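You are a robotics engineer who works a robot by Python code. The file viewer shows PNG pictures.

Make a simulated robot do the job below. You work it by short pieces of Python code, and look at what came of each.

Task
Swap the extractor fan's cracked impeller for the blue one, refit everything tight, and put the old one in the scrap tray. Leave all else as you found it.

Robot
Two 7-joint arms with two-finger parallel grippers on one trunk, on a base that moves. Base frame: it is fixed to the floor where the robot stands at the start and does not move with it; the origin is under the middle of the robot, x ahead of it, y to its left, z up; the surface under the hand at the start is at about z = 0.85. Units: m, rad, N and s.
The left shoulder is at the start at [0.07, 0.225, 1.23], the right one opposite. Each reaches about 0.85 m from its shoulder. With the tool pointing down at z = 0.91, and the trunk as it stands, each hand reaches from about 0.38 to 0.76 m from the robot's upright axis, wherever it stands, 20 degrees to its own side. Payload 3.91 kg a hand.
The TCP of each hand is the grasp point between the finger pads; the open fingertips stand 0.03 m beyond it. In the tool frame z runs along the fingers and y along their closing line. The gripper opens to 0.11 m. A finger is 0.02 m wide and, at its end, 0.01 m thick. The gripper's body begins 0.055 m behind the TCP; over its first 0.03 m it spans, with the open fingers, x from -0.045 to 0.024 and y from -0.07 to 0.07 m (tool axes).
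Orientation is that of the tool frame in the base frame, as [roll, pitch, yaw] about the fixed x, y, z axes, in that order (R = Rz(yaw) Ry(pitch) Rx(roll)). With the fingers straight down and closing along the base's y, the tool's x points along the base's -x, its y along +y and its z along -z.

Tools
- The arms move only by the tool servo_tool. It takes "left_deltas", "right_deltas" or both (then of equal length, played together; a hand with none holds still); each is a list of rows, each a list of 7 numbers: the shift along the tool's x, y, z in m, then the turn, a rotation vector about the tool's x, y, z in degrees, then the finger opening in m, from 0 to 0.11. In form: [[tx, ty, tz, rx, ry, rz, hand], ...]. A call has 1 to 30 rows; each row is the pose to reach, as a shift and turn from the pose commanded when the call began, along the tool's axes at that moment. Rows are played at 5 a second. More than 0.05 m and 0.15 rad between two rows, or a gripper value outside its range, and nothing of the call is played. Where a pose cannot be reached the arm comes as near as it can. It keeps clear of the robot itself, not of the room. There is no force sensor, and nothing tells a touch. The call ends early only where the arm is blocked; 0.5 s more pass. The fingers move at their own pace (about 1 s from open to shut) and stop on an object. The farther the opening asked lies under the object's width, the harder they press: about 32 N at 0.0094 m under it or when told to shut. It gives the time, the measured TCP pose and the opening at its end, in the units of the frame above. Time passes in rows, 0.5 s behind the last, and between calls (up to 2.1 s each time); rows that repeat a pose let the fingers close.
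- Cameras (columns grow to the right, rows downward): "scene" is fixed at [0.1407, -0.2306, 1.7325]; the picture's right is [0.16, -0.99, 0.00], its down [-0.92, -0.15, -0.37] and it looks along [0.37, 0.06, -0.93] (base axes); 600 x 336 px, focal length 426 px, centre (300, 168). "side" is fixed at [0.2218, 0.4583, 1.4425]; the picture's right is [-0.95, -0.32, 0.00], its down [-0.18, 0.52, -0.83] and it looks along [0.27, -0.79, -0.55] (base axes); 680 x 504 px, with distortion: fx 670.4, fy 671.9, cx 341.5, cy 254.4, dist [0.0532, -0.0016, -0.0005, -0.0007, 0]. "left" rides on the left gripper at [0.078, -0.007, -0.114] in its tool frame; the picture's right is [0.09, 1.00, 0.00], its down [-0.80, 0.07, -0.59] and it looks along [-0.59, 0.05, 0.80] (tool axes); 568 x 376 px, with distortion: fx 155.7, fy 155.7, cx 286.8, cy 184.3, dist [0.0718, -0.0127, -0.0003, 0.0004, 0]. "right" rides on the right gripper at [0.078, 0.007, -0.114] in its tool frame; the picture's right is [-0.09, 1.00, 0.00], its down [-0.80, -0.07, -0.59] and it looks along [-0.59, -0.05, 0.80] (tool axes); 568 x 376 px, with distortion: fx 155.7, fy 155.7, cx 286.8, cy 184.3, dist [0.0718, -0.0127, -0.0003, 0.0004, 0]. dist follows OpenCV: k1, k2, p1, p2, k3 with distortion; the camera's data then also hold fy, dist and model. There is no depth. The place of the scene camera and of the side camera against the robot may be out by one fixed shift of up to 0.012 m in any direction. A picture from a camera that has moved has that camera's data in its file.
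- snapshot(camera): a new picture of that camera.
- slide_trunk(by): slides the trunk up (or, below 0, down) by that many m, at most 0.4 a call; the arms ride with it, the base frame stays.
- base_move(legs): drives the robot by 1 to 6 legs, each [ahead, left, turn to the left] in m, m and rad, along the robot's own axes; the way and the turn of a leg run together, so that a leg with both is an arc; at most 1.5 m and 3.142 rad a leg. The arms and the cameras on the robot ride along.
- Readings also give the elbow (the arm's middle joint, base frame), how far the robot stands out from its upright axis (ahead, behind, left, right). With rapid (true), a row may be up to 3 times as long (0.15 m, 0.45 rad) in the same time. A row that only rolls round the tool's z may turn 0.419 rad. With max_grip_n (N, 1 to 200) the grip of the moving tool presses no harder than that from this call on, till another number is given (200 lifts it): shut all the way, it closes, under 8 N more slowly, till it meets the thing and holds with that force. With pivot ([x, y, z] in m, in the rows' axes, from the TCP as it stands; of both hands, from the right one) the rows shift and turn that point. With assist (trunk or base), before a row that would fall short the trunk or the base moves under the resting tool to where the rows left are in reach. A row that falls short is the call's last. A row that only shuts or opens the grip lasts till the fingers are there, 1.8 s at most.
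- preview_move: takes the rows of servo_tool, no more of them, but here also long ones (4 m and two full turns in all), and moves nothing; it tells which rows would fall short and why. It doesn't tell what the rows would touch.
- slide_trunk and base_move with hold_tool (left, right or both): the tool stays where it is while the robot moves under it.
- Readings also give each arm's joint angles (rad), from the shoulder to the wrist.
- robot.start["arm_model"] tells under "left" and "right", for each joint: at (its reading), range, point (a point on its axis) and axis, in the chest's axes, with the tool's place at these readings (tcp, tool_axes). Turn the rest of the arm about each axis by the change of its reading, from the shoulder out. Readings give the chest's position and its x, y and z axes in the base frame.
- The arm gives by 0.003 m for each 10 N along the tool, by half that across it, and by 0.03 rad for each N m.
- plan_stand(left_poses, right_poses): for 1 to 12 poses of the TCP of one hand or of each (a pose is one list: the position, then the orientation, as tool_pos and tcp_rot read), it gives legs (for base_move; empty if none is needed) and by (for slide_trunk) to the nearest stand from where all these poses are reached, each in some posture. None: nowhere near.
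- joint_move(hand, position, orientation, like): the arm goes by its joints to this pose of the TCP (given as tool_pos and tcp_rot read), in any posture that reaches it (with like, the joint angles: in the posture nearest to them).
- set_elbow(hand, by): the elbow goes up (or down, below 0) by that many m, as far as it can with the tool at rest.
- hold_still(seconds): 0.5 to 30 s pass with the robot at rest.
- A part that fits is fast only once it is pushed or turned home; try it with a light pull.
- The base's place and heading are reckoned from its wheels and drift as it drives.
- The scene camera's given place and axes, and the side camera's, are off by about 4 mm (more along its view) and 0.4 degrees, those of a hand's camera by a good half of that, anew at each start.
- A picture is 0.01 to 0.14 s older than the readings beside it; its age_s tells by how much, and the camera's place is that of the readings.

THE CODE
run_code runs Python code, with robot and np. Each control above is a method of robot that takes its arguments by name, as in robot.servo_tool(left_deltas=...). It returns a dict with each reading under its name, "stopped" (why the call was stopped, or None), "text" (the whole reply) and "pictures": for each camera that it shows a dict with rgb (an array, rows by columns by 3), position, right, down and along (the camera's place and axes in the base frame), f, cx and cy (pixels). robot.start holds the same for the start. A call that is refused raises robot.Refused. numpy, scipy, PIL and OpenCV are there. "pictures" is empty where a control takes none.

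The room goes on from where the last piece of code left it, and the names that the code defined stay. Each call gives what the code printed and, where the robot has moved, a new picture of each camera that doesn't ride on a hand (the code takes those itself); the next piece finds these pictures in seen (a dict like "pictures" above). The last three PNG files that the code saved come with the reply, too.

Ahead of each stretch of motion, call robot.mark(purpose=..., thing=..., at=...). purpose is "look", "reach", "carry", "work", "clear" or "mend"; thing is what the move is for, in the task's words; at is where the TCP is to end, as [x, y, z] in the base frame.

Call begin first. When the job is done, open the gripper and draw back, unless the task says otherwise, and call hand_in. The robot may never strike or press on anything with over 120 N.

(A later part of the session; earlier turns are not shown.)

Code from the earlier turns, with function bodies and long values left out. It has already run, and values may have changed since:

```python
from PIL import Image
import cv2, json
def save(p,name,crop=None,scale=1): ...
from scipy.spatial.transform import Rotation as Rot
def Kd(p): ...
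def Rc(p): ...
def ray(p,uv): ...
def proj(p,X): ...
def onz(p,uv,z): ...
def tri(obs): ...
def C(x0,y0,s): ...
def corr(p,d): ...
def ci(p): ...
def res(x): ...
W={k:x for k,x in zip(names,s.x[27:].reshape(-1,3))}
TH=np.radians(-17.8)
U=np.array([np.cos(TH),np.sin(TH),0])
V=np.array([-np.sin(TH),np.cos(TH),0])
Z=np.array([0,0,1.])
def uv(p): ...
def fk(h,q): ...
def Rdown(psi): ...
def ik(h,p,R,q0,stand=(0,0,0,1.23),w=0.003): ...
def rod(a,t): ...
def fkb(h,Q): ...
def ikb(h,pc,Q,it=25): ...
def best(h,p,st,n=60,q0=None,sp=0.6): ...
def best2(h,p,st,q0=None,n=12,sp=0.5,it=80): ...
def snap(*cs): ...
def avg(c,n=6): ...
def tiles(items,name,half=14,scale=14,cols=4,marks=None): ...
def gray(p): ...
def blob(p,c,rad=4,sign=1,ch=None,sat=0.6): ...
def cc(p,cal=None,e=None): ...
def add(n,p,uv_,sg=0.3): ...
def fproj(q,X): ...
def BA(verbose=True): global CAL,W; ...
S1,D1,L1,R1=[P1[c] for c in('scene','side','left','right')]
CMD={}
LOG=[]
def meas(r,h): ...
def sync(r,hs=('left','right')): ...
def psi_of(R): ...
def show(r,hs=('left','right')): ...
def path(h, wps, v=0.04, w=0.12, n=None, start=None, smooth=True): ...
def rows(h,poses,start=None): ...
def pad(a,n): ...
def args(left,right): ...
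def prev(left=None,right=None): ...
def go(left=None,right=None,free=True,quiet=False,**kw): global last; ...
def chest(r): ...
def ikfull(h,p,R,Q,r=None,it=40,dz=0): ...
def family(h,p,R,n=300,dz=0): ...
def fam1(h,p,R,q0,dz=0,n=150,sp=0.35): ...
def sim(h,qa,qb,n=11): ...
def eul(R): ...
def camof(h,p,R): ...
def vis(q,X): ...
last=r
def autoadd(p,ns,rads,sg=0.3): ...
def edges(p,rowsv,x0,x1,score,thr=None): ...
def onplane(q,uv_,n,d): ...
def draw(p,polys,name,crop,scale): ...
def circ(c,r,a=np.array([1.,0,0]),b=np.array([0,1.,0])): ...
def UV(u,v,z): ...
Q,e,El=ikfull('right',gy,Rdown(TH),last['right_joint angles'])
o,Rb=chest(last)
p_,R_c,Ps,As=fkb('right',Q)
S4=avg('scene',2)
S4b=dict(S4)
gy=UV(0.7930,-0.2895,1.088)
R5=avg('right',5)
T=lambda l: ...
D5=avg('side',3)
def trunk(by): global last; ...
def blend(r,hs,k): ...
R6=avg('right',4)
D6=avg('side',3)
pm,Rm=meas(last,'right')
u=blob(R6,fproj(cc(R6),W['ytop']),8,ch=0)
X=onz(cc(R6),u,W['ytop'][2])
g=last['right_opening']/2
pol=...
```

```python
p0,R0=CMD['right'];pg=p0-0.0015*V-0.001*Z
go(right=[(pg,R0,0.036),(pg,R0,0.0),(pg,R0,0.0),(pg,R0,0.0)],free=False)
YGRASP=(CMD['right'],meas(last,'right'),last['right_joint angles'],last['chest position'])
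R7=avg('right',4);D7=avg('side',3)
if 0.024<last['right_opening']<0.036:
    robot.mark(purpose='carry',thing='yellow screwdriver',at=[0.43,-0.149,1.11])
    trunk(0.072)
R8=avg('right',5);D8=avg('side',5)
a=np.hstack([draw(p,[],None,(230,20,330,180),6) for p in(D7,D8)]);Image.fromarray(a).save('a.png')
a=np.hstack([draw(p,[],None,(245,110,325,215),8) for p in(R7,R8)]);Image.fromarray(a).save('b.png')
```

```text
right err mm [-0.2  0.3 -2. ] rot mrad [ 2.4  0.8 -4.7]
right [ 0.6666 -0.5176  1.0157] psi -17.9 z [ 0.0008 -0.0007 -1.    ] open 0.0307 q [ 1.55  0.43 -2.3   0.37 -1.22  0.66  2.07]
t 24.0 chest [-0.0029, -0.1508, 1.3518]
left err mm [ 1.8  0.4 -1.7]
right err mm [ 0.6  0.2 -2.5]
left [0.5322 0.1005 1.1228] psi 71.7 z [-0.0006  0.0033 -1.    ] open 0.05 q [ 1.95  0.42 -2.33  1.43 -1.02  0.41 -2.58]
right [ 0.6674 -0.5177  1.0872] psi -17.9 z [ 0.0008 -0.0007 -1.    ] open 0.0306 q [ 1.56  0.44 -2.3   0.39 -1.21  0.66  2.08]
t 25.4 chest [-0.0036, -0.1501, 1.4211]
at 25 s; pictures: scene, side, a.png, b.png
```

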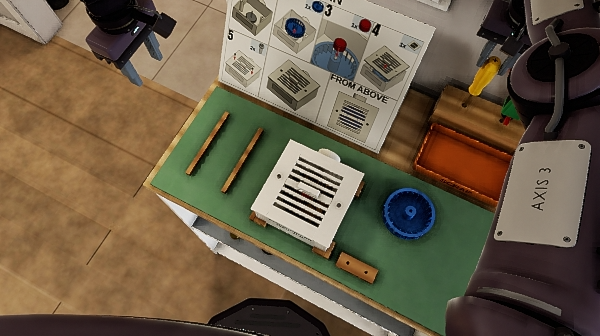

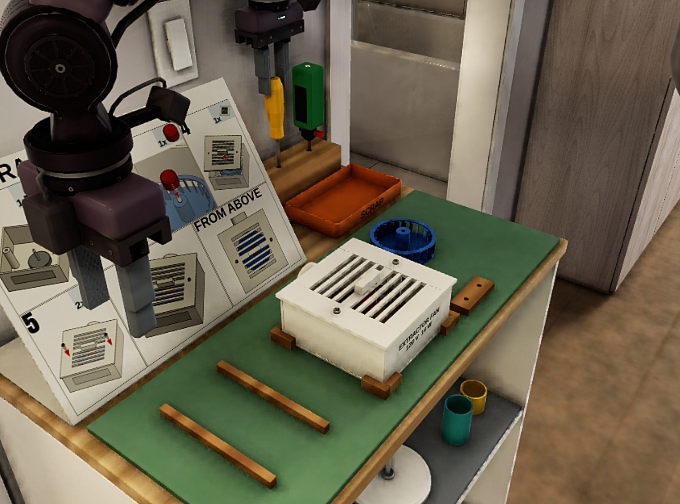

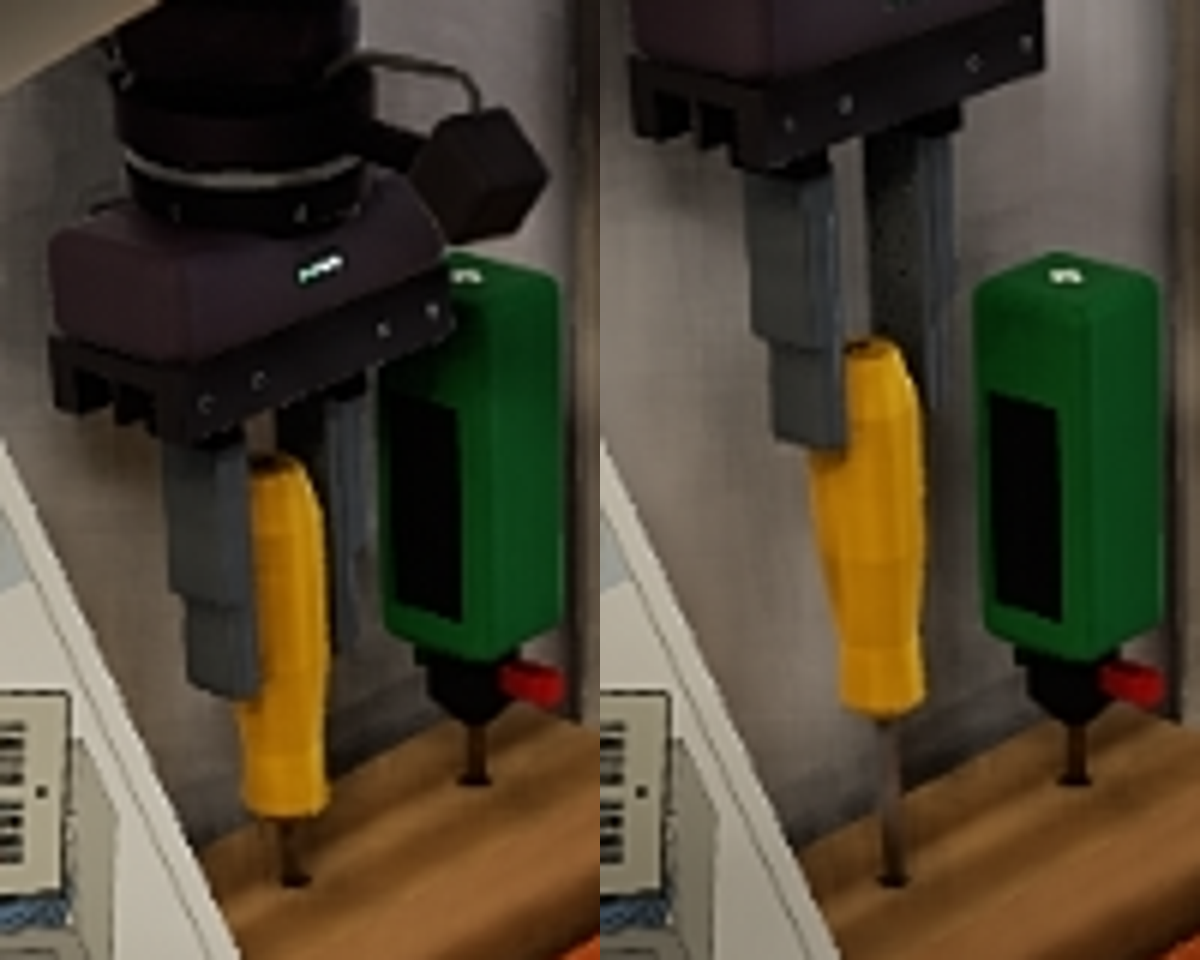

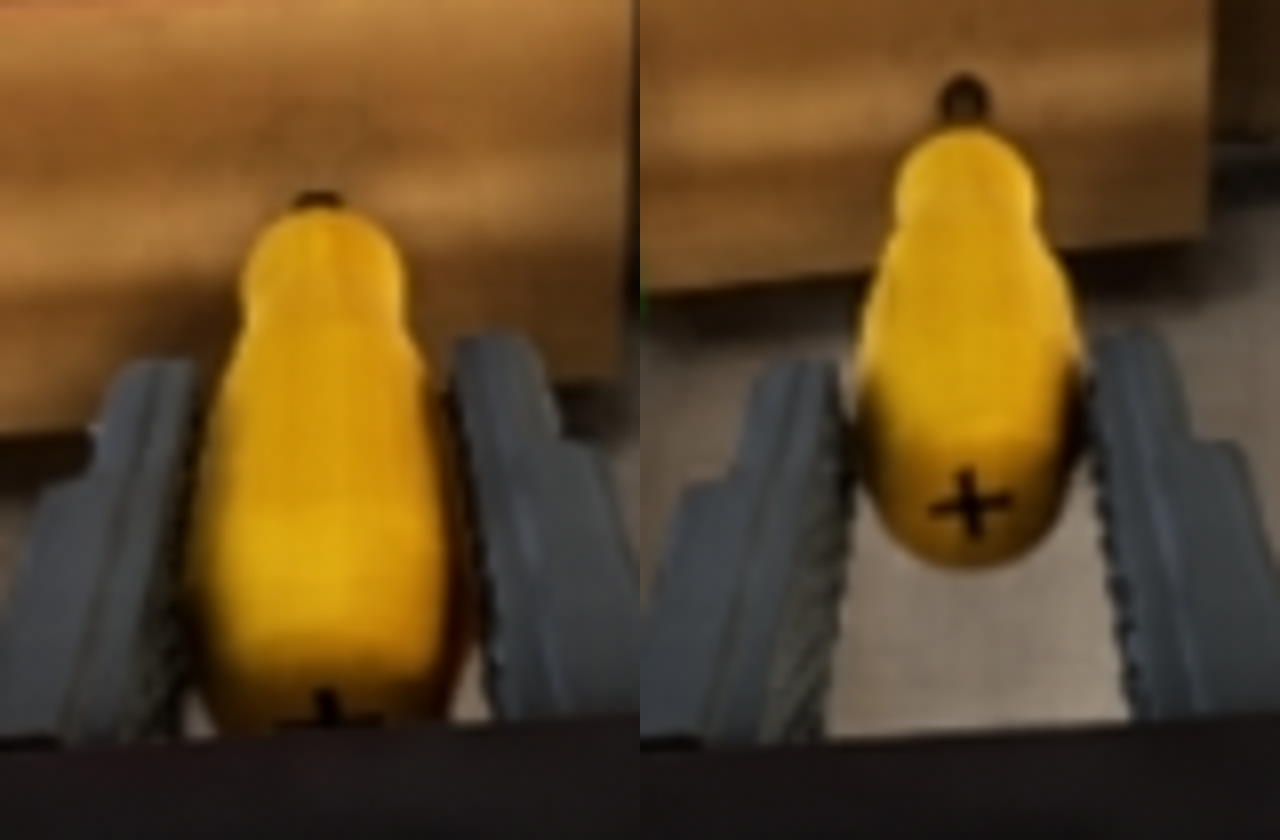

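```python
def flow(pa,pb,c,half=8):
    a=gray(pa);b=gray(pb);x,y=int(c[0]),int(c[1])
    t=a[y-half:y+half+1,x-half:x+half+1];m=4
    Wm=np.array([[1,0,m],[0,1,m]],np.float32);im=b[y-half-m:y+half+1+m,x-half-m:x+half+1+m]
    try:
        cc_,Wm=cv2.findTransformECC(t,im,Wm,cv2.MOTION_TRANSLATION,(3,60,1e-5),None,1);return (Wm[:,2]-m).round(2),round(cc_,3)
    except Exception as e:return None
for n,c in dict(gtop=(310,68),red=(318,134),ghole=(309,150),rackcorner=(338,148),tray=(300,215),yb=(277,154)).items():print(n,flow(D1,D8,c),flow(D1,D7,c))
pm,Rm=meas(last,'right')
u=blob(R8,C(245,110,8)(970-640,505),6,ch=0);X,e=tri([(cc(R8),u),(cc(D8),C(230,20,6)(862-600,347))]);print(X,uv(X),e,Rm.T@(X-pm))
print(LOG[-2]['text']);print(LOG[-1]['text'])
def gam(p,g=0.6):
    q=dict(p);q['rgb']=(255*(p.get('f32',p['rgb'])/255.)**g).astype(np.uint8);return q
a=np.hstack([draw(gam(p),[],None,(262,130,296,175),12) for p in(D6,D7,D8)]);Image.fromarray(a).save('a.png')
```

```text
gtop (array([ 0.01, -0.02], dtype=float32), 0.981) (array([0.55, 0.32], dtype=float32), 0.883)
red (array([-0.02,  0.02], dtype=float32), 0.997) (array([0.01, 0.04], dtype=float32), 0.991)
ghole (array([ 0.01, -0.02], dtype=float32), 0.998) (array([ 0.01, -0.  ], dtype=float32), 0.997)
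rackcorner (array([-0.  ,  0.02], dtype=float32), 0.998) (array([-0.02, -0.01], dtype=float32), 0.999)
tray (array([ 0.06, -0.06], dtype=float32), 0.979) (array([-0.24, -0.29], dtype=float32), 0.966)
yb (array([-3.97,  1.42], dtype=float32), 0.423) (array([ 0.23, -0.03], dtype=float32), 0.988)
[ 0.6685 -0.5186  1.0767] [ 0.795  -0.2894  1.0767] [-0.3 -0.5 -0.9 -0.4] [-0.0013 -0.0005  0.0105]
time_s: 24.0
left_tool_pos: [0.5318, 0.1007, 1.0511]
left_tcp_rot: [3.14, 0.003, -1.891]
left_opening: 0.05
left_joint angles: [1.943, 0.421, -2.327, 1.424, -1.019, 0.41, -2.58]
left_elbow: [0.2848, 0.217, 1.4411]
right_tool_pos: [0.6666, -0.5176, 1.0157]
right_tcp_rot: [3.142, 0.001, 2.829]
right_opening: 0.0307
right_joint angles: [1.548, 0.428, -2.299, 0.372, -1.218, 0.665, 2.072]
right_elbow: [0.3711, -0.445, 1.3335]
right joints allow a turn about the tool's z of: [0.873, -5.236]
trunk travel left (down, up): [-0.846, 0.094]
robot x, y, heading: [-0.0105, -0.1522, 0.109]
stands out: [0.68, 0.265, 0.414, 0.5]
chest position: [-0.0029, -0.1508, 1.3518]
chest axes: [[0.9938, 0.1111, -0.0055], [-0.1111, 0.9938, 0.0008], [0.0055, -0.0002, 1.0]]
time_s: 25.4
left_tool_pos: [0.5322, 0.1005, 1.1228]
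left_tcp_rot: [3.14, 0.003, -1.891]
left_opening: 0.05
left_joint angles: [1.946, 0.419, -2.328, 1.426, -1.018, 0.414, -2.578]
left_elbow: [0.2851, 0.2183, 1.5129]
right_tool_pos: [0.6674, -0.5177, 1.0872]
right_tcp_rot: [3.142, 0.001, 2.829]
right_opening: 0.0306
right_joint angles: [1.557, 0.436, -2.304, 0.389, -1.213, 0.665, 2.08]
right_elbow: [0.3713, -0.4495, 1.4051]
trunk travel left (down, up): [-0.918, 0.022]
robot x, y, heading: [-0.0105, -0.1522, 0.109]
stands out: [0.68, 0.265, 0.414, 0.501]
chest position: [-0.0036, -0.1501, 1.4211]
chest axes: [[0.9938, 0.1111, -0.0056], [-0.1111, 0.9938, 0.0009], [0.0057, -0.0002, 1.0]]
at 25 s; pictures: a.png
```

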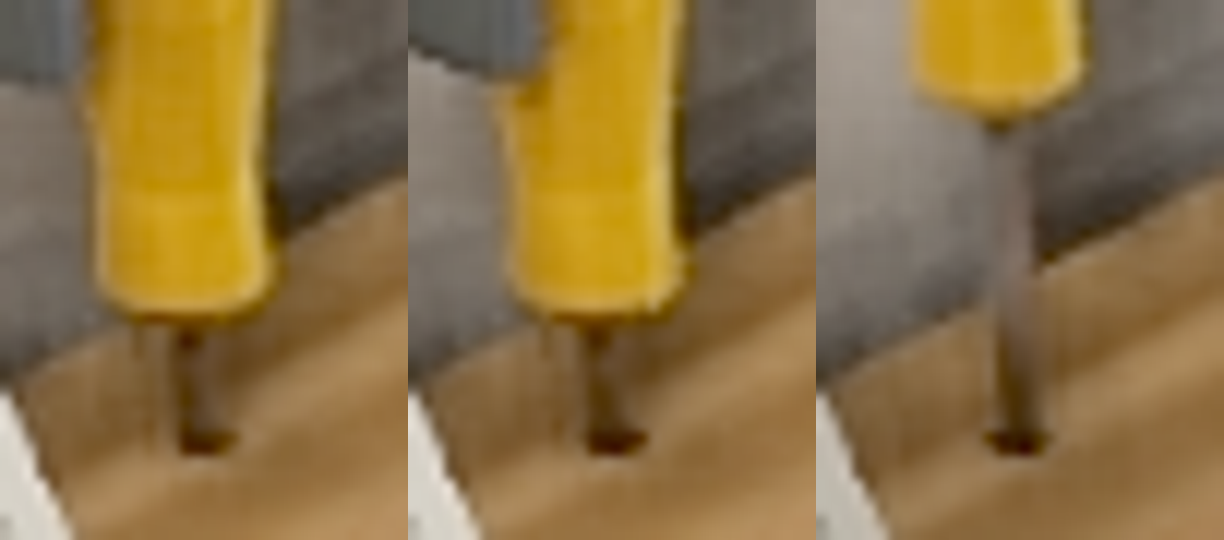

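```python
robot.mark(purpose='mend',thing='yellow screwdriver that slid in the grip',at=[0.6668,-0.5177,1.015])
trunk(-0.032)
p0,R0=CMD['right']
go(right=[(p0,R0,0.042)],free=False)
trunk(-0.040)
p0,R0=CMD['right']
go(right=[(p0,R0,0.0)],free=False,max_grip_n=200)
R9=avg('right',4);D9=avg('side',3)
print(flow(D7,D9,(277,154)))
a=np.hstack([draw(gam(p,.8),[],None,(230,20,330,180),6) for p in(D7,D9)]);Image.fromarray(a).save('a.png')
a=np.hstack([draw(p,[],None,(245,110,325,215),8) for p in(R7,R9)]);Image.fromarray(a).save('b.png')
```

```text
left err mm [-0.7 -0.2  0.6]
right err mm [-0.6  1.6  0.8]
left [0.5306 0.1001 1.0922] psi 71.7 z [ 0.0015  0.0027 -1.    ] open 0.05 q [ 1.95  0.42 -2.33  1.43 -1.02  0.41 -2.58]
right [ 0.6665 -0.5162  1.0573] psi -17.9 z [ 0.0027 -0.0013 -1.    ] open 0.0306 q [ 1.56  0.44 -2.31  0.39 -1.21  0.66  2.08]
t 26.5 chest [-0.0039, -0.1504, 1.3917]
right err mm [0.  0.5 0. ] rot mrad [ 0.9  1.2 -1.2]
right [ 0.6668 -0.5165  1.0569] psi -17.9 z [ 0.0008 -0.0007 -1.    ] open 0.0417 q [ 1.56  0.43 -2.32  0.38 -1.21  0.68  2.08]
t 27.3 chest [-0.0037, -0.1503, 1.3917]
left err mm [-0.5  0.7 -1. ]
right err mm [-1.2 -0.3  0.1]
left [0.5305 0.1009 1.0509] psi 71.7 z [ 0.0015  0.0027 -1.    ] open 0.05 q [ 1.94  0.42 -2.33  1.43 -1.02  0.41 -2.58]
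right [ 0.6656 -0.5173  1.017 ] psi -17.9 z [ 0.0008 -0.0007 -1.    ] open 0.0417 q [ 1.56  0.43 -2.33  0.39 -1.2   0.68  2.09]
t 28.4 chest [-0.0051, -0.1511, 1.3506]
right err mm [ 1.7 -0.2  0.2] rot mrad [-3.5 -1.3  1.4]
right [ 0.6679 -0.5174  1.0171] psi -17.8 z [ 0.0027 -0.0046 -1.    ] open 0.0309 q [ 1.56  0.43 -2.32  0.38 -1.21  0.68  2.09]
t 30.2 chest [-0.0047, -0.1511, 1.3505]
(array([-0.17, -0.07], dtype=float32), 0.991)
at 30 s; pictures: scene, side, a.png, b.png
```

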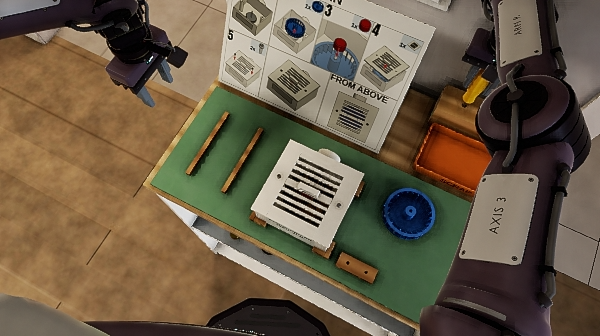

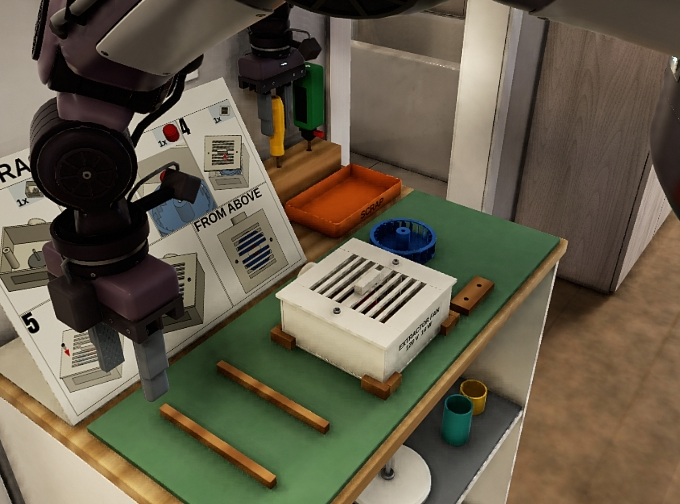

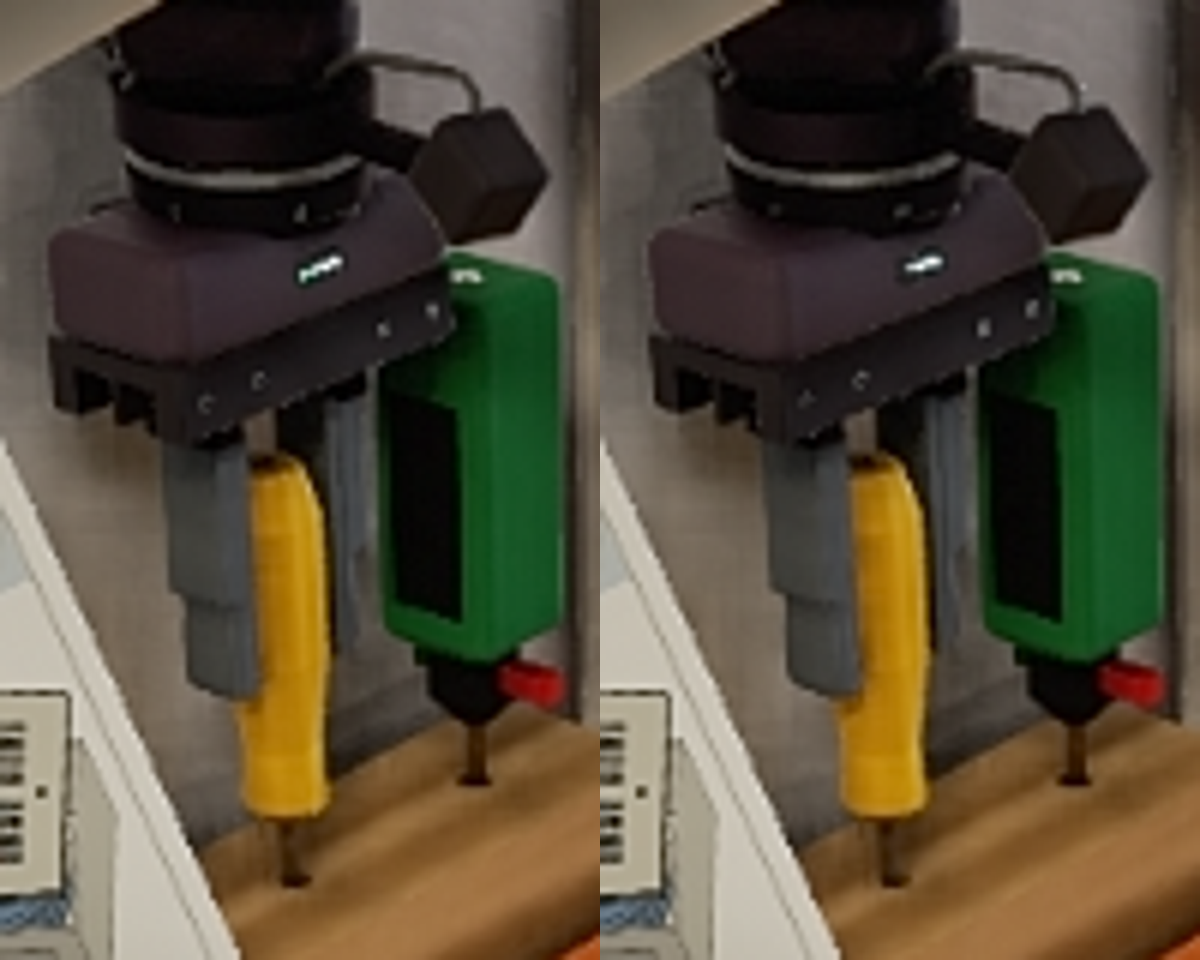

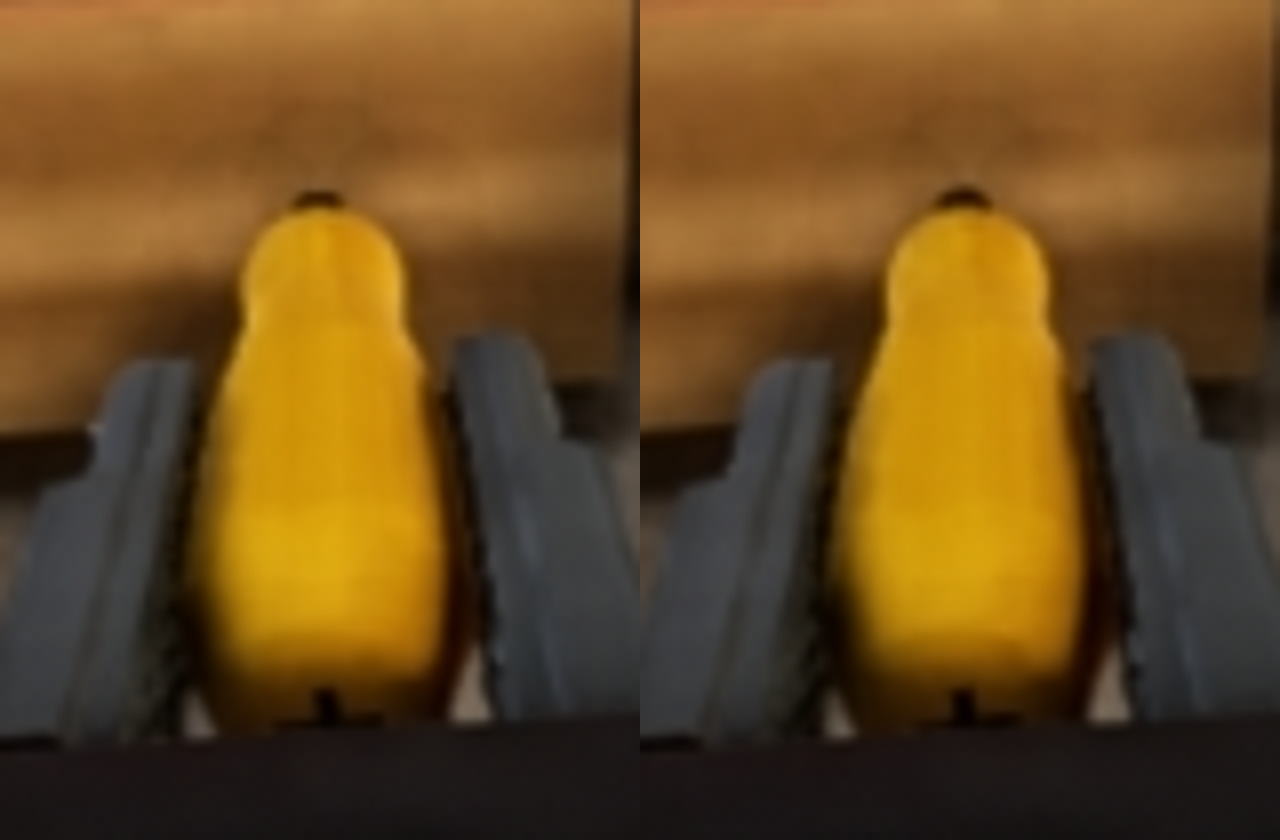

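```python
YGRASP=(CMD['right'],meas(last,'right'),last['right_joint angles'],last['chest position'])
robot.mark(purpose='carry',thing='yellow screwdriver',at=[0.43,-0.149,1.13])
p0,R0=CMD['right']
go(right=path('right',[(p0+0.02*Z,None,None)],n=4),free=False)
R10=avg('right',3);D10=avg('side',3)
a=np.hstack([draw(gam(p,.8),[],None,(230,20,330,180),6) for p in(D9,D10)]);Image.fromarray(a).save('a.png')
a=np.hstack([draw(p,[],None,(245,110,325,215),8) for p in(R9,R10)]);Image.fromarray(a).save('b.png')
```

```text
right err mm [ 0.3 -1.  -2.2] rot mrad [-1.9 -2.9  1.4]
right [ 0.6665 -0.5182  1.0347] psi -17.8 z [ 0.0043 -0.003  -1.    ] open 0.0309 q [ 1.6   0.45 -2.29  0.42 -1.25  0.64  2.06]
t 31.4 chest [-0.0027, -0.1498, 1.3523]
at 31 s; pictures: scene, side, a.png, b.png
```

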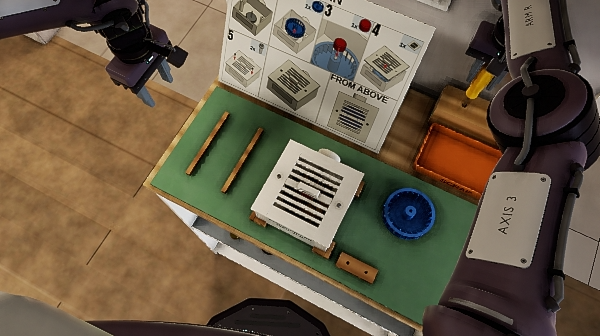

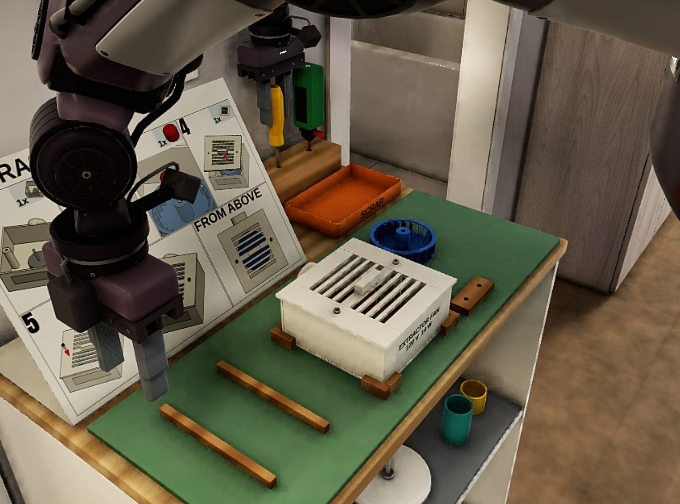

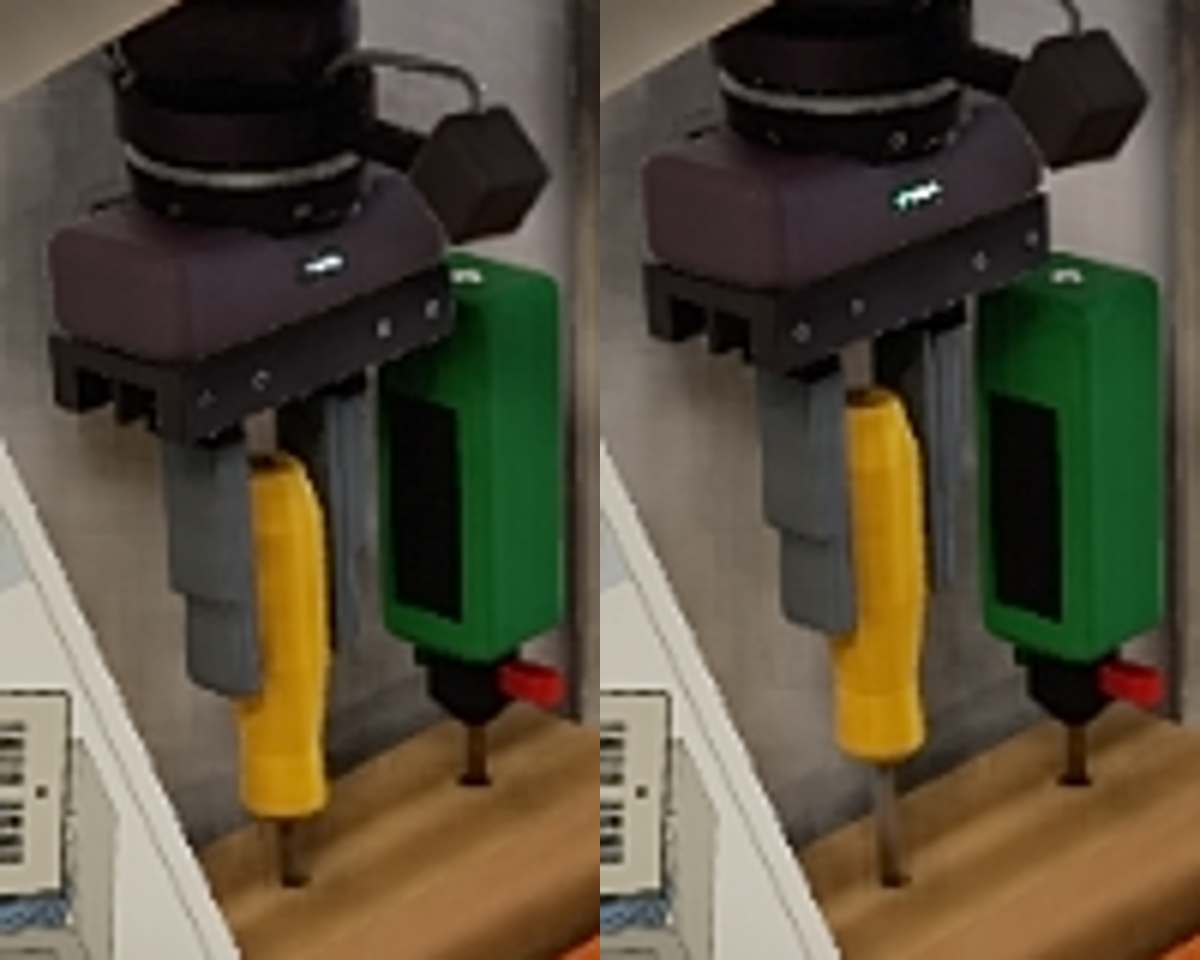

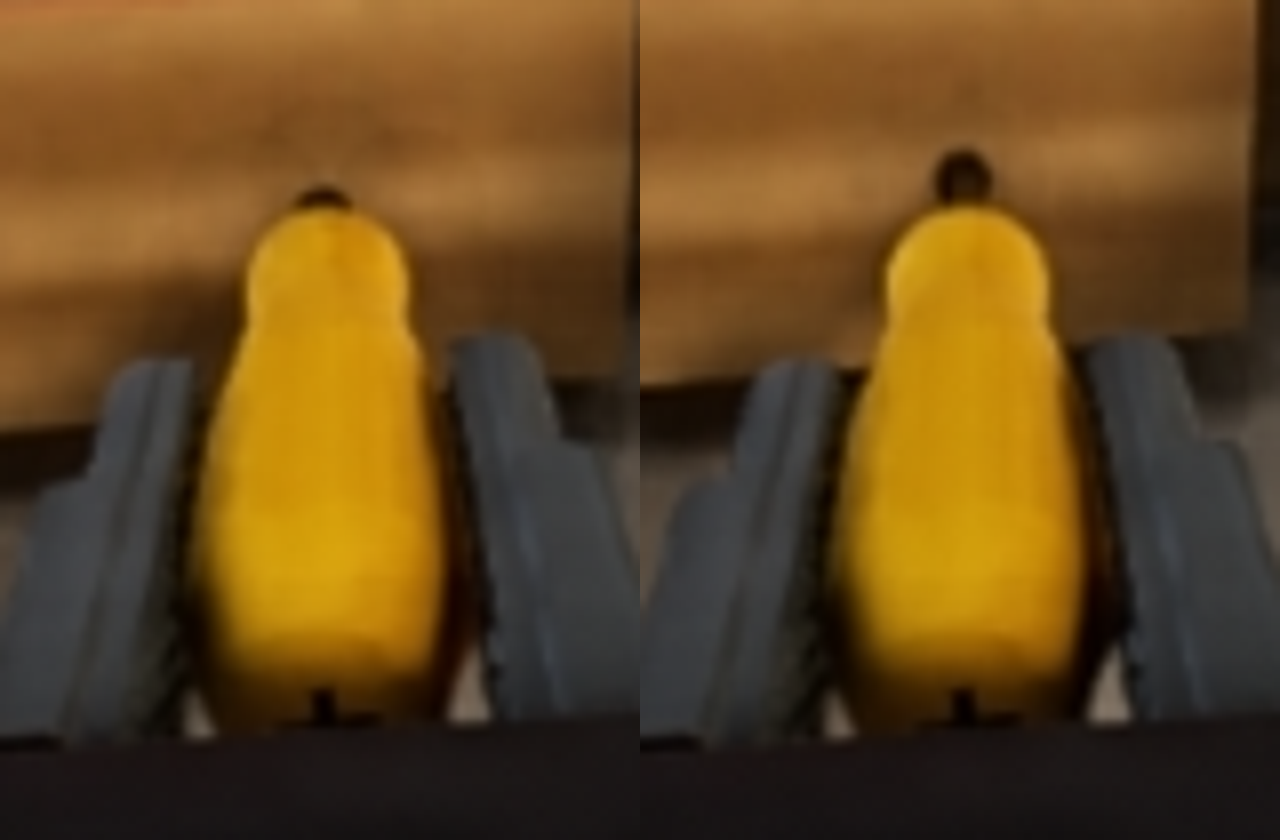

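```python
trunk(0.062)
R11=avg('right',5);D11=avg('side',6);S11=avg('scene',4)
a=np.hstack([draw(gam(D11,.7),[],None,(255,80,305,180),10),draw(gam(S11,.7),[],None,(450,30,500,130),10)]);Image.fromarray(a).save('a.png')
a=np.hstack([draw(p,[],None,(245,110,325,215),8) for p in(R9,R11)]);Image.fromarray(a).save('b.png')
```

```text
left err mm [0.9 0.3 0.6]
right err mm [ 1.7 -0.7 -0.9]
left [0.5316 0.1008 1.114 ] psi 71.7 z [-0.0006  0.0033 -1.    ] open 0.05 q [ 1.95  0.42 -2.33  1.43 -1.02  0.41 -2.58]
right [ 0.6679 -0.5179  1.098 ] psi -17.7 z [ 0.0068 -0.0049 -1.    ] open 0.0309 q [ 1.6   0.45 -2.26  0.4  -1.27  0.62  2.04]
t 32.7 chest [-0.0024, -0.1513, 1.4102]
at 33 s; pictures: scene, side, a.png, b.png
```

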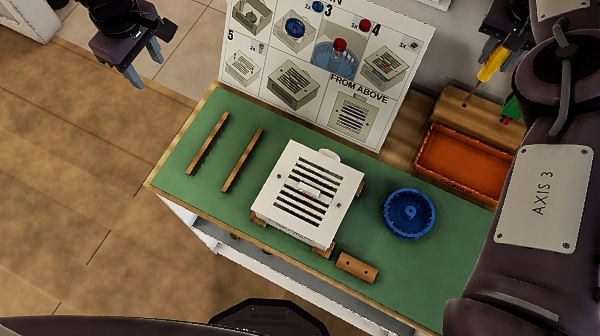

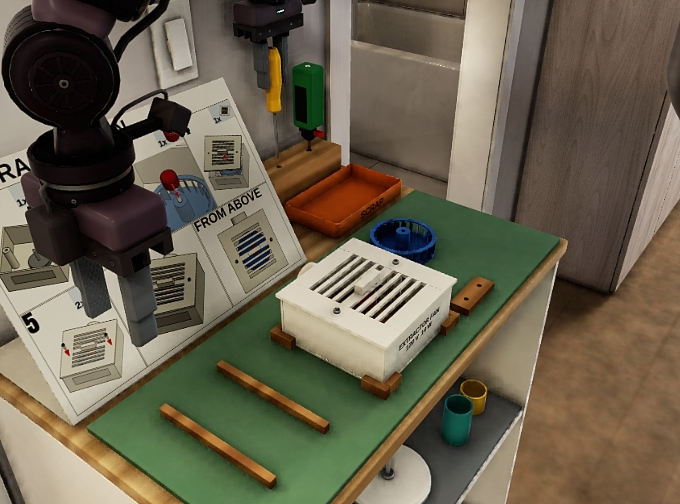

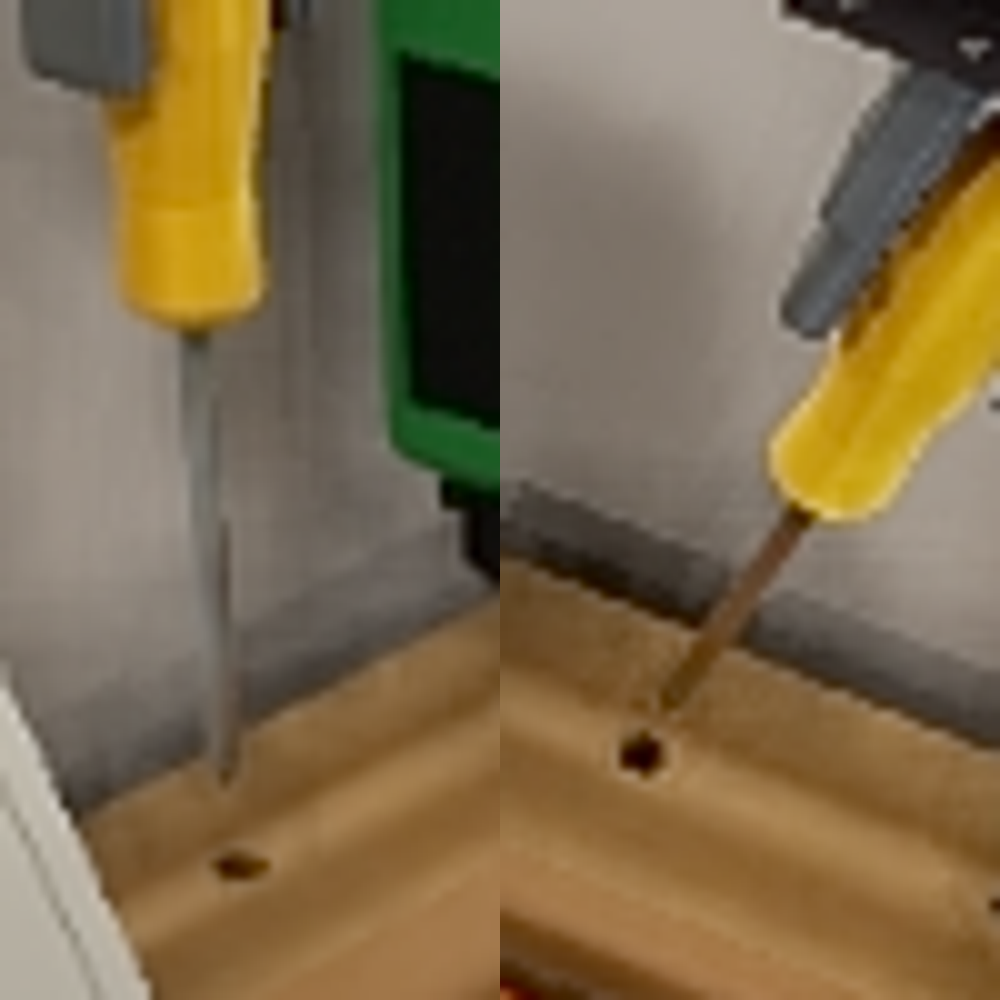

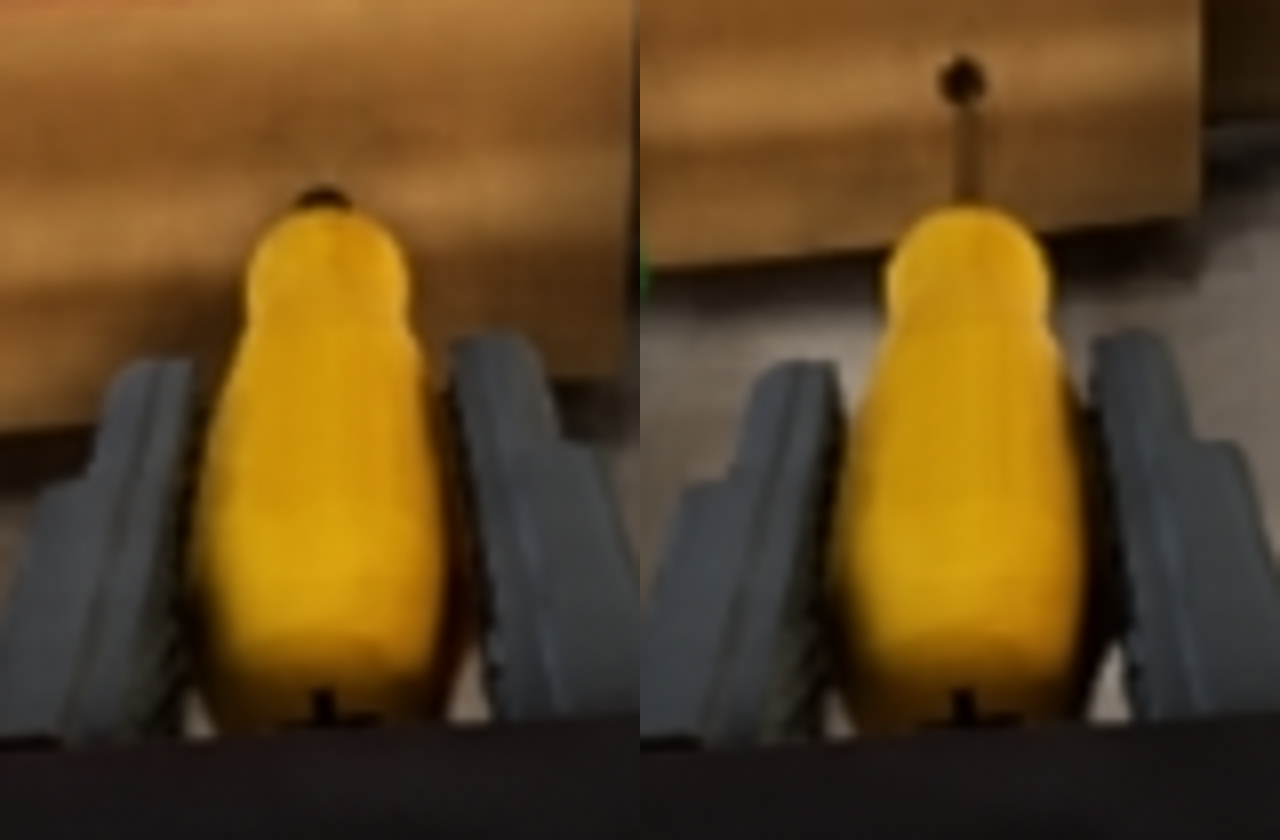

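```python
X,e=tri([(cc(D11),[277.7,158.7]),(cc(S11),[466.3,101.7])]);pm,Rm=meas(last,'right');print(X,e,Rm.T@(X-pm),CMD['right'][1].T@(X-CMD['right'][0]))
TIP=np.array([0,0,0.164])
p0,R0=CMD['right']
tgt=W['scrR']+[0,0,0.164+0.022]
pr=path('right',[(p0-0.03*U+0.008*Z,None,None),(p0-0.16*U+0.04*Z,Rdown(np.radians(-5)),None),(tgt+0.02*Z+0.03*U,Rdown(np.radians(12)),None),(tgt,Rdown(np.radians(15)),None)],v=0.03)
x=prev(right=pr);print(len(pr))
if 'every row' in x['text']:
    robot.mark(purpose='carry',thing='screwdriver to the right grille screw',at=[float(a) for a in tgt])
    go(right=pr,free=False);blend(last,['right'],0.5);print(last['text'])
    R12=avg('right',5);D12=avg('side',6);L12=avg('left',3)
    pm,Rm=meas(last,'right')
    pol=[([W['scrR']],(0,255,0)),([pm+Rm@TIP],(255,0,0))]
    a=draw(gam(D12,.8),pol,'a.png',(365,200,425,280),12);draw(R12,pol,'b.png',(255,90,315,150),14)
```

```text
[ 0.6668 -0.5172  0.9328] [ 0.3  0.2  0.  -0.4] [0.0026 0.0008 0.1652] [0.0012 0.0005 0.1656]
every row is in reach
16
right err mm [-0.1 -3.3 -0.4] rot mrad [-1.1  1.8 -1.2]
right [ 0.3892 -0.2782  1.1189] psi 14.9 z [-0.0018 -0.0011 -1.    ] open 0.0309 q [ 1.9   0.78 -2.05  2.17 -1.25  0.06  2.76]
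t 37.2 chest [-0.0036, -0.1511, 1.4107]
time_s: 37.2
left_tool_pos: [0.5313, 0.1012, 1.113]
left_tcp_rot: [3.14, 0.002, -1.891]
left_opening: 0.05
left_joint angles: [1.948, 0.421, -2.327, 1.422, -1.023, 0.415, -2.581]
left_elbow: [0.2862, 0.2179, 1.5005]
right_tool_pos: [0.3892, -0.2782, 1.1189]
right_tcp_rot: [-3.141, -0.002, -2.881]
right_opening: 0.0309
right_joint angles: [1.904, 0.784, -2.047, 2.166, -1.246, 0.061, 2.756]
right_elbow: [0.3174, -0.5435, 1.4749]
right joints allow a turn about the tool's z of: [0.175, -5.76]
trunk travel left (down, up): [-0.908, 0.032]
robot x, y, heading: [-0.0105, -0.1522, 0.109]
stands out: [0.628, 0.265, 0.415, 0.499]
chest position: [-0.0036, -0.1511, 1.4107]
chest axes: [[0.9938, 0.1111, -0.0046], [-0.1111, 0.9938, 0.0002], [0.0046, 0.0003, 1.0]]
at 37 s; pictures: scene, side, a.png, b.png
```

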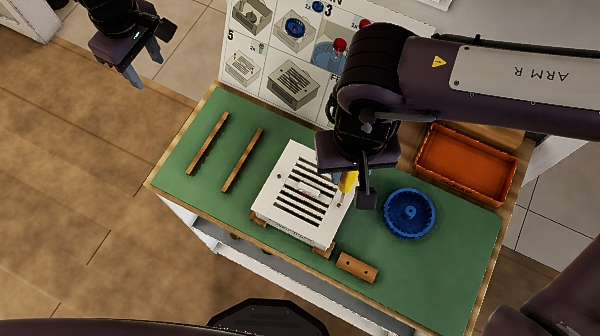

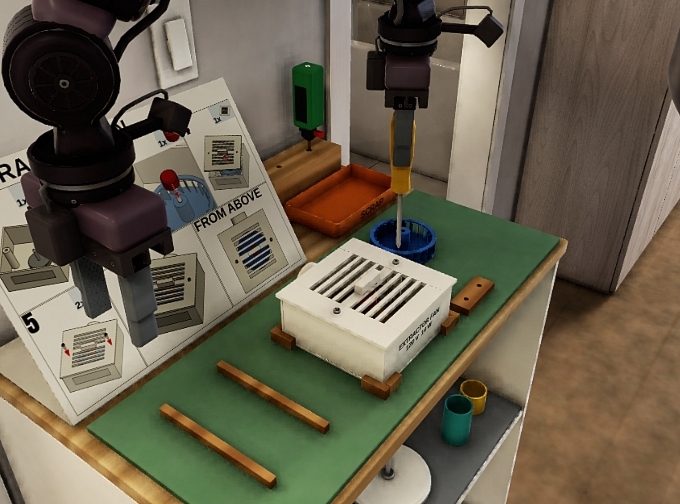

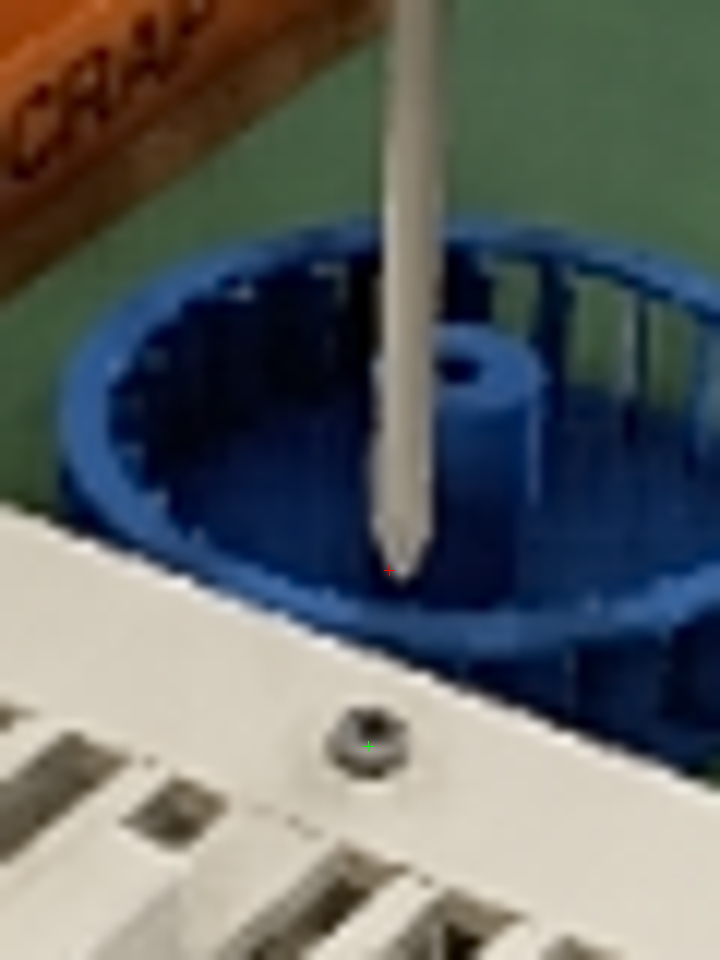

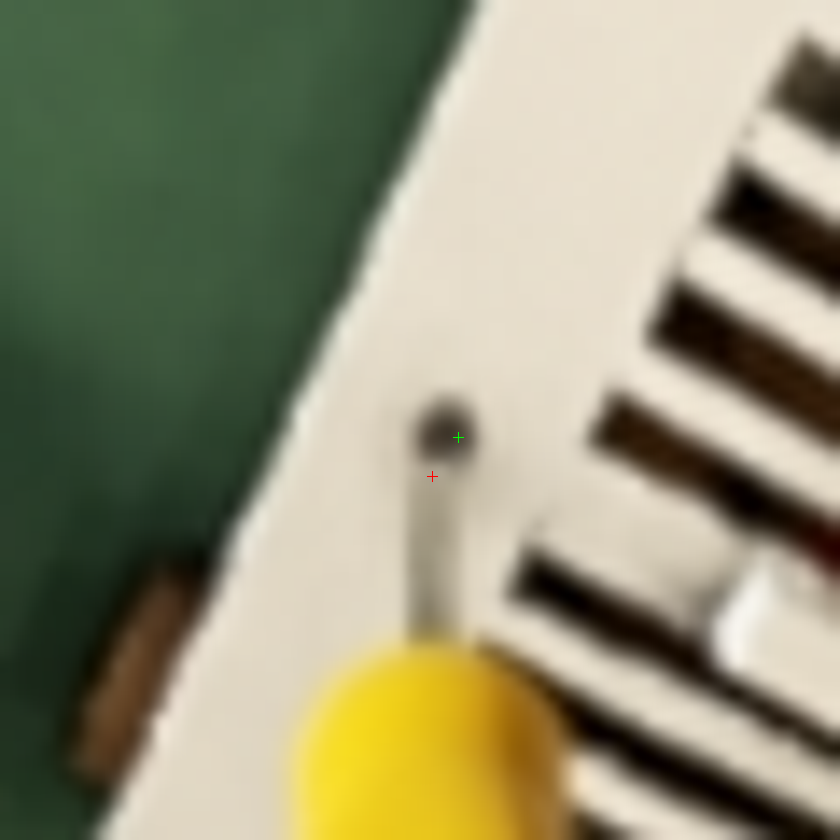

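```python
def shaftx(p,rows_,x0,x1,sign=1,ch=None):
    g=gray(p) if ch is None else p['f32'][:,:,ch];out=[]
    for y in rows_:
        l=g[y,x0:x1]*sign;bg=np.linspace(l[:2].mean(),l[-2:].mean(),len(l));w=np.clip(bg-l,0,None);w=np.clip(w-0.25*w.max(),0,None)
        out.append((y+.5,(w*(np.arange(x0,x1)+.5)).sum()/w.sum()))
    return np.array(out)
print(shaftx(R12,range(124,135),281,291))
print(shaftx(D12,range(240,249),393,404,-1,0))
us=blob(R12,[286.9,120.9],3.0);print('screw in hand cam',us)
print(D12['f32'][243:252,394:403,0].round(0))
print(gray(R12)[117:128,282:291].round(0))
S12=avg('scene',3)
draw(gam(S12,.8),[([W['scrR']],(0,255,0)),([pm+Rm@TIP],(255,0,0))],'a.png',(320,175,365,220),16);
draw(gam(L12,1),[([W['scrR']],(0,255,0)),([pm+Rm@TIP],(255,0,0))],'b.png',(0,0,568,376),2);
```

```text
[[124.5    286.2244]
 [125.5    285.8838]
 [126.5    285.8688]
 [127.5    285.8898]
 [128.5    285.8485]
 [129.5    285.7886]
 [130.5    285.7034]
 [131.5    285.7145]
 [132.5    285.7058]
 [133.5    285.7829]
 [134.5    285.8233]]
[[240.5    398.4719]
 [241.5    398.5019]
 [242.5    398.5391]
 [243.5    398.48  ]
 [244.5    398.6014]
 [245.5    398.5361]
 [246.5    398.436 ]
 [247.5    398.506 ]
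 [248.5    398.5   ]]
screw in hand cam [286.8416 121.1728]
[[  5.  16. 117. 122. 126. 128. 108.   7.   2.]
 [  5.   8.  87. 124. 118. 124. 106.   7.   4.]
 [  6.   4.  36. 128. 107. 124.  42.   0.   3.]
 [  8.   2.   6. 107. 111.  92.  14.   2.   3.]
 [  6.   2.   0.  56. 132.  57.   3.   4.   3.]
 [  0.   0.   0.   3.  27.   0.   1.   2.   2.]
 [  2.   0.   0.   0.   0.   0.   0.   0.   0.]
 [ 36.  16.  12.   7.   8.  13.   0.   0.   0.]
 [ 37.  28.  26.  25.  24.  27.  21.  22.  25.]]
[[212. 210. 208. 207. 208. 210. 210. 215. 215.]
 [209. 207. 204. 187. 158. 160. 188. 213. 213.]
 [203. 199. 184. 135. 100. 103. 142. 200. 211.]
 [202. 196. 155.  91.  59.  62. 105. 185. 209.]
 [202. 196. 146.  76.  59.  63.  95. 175. 204.]
 [199. 195. 157. 103.  90.  99. 125. 181. 198.]
 [199. 196. 174. 155. 153. 140. 158. 186. 194.]
 [202. 196. 170. 158. 159. 162. 175. 188. 193.]
 [205. 198. 165. 155. 155. 168. 184. 189. 194.]
 [207. 200. 163. 152. 152. 169. 188. 193. 198.]
 [206. 199. 161. 148. 149. 168. 195. 199. 202.]]
at 37 s; pictures: a.png, b.png
```

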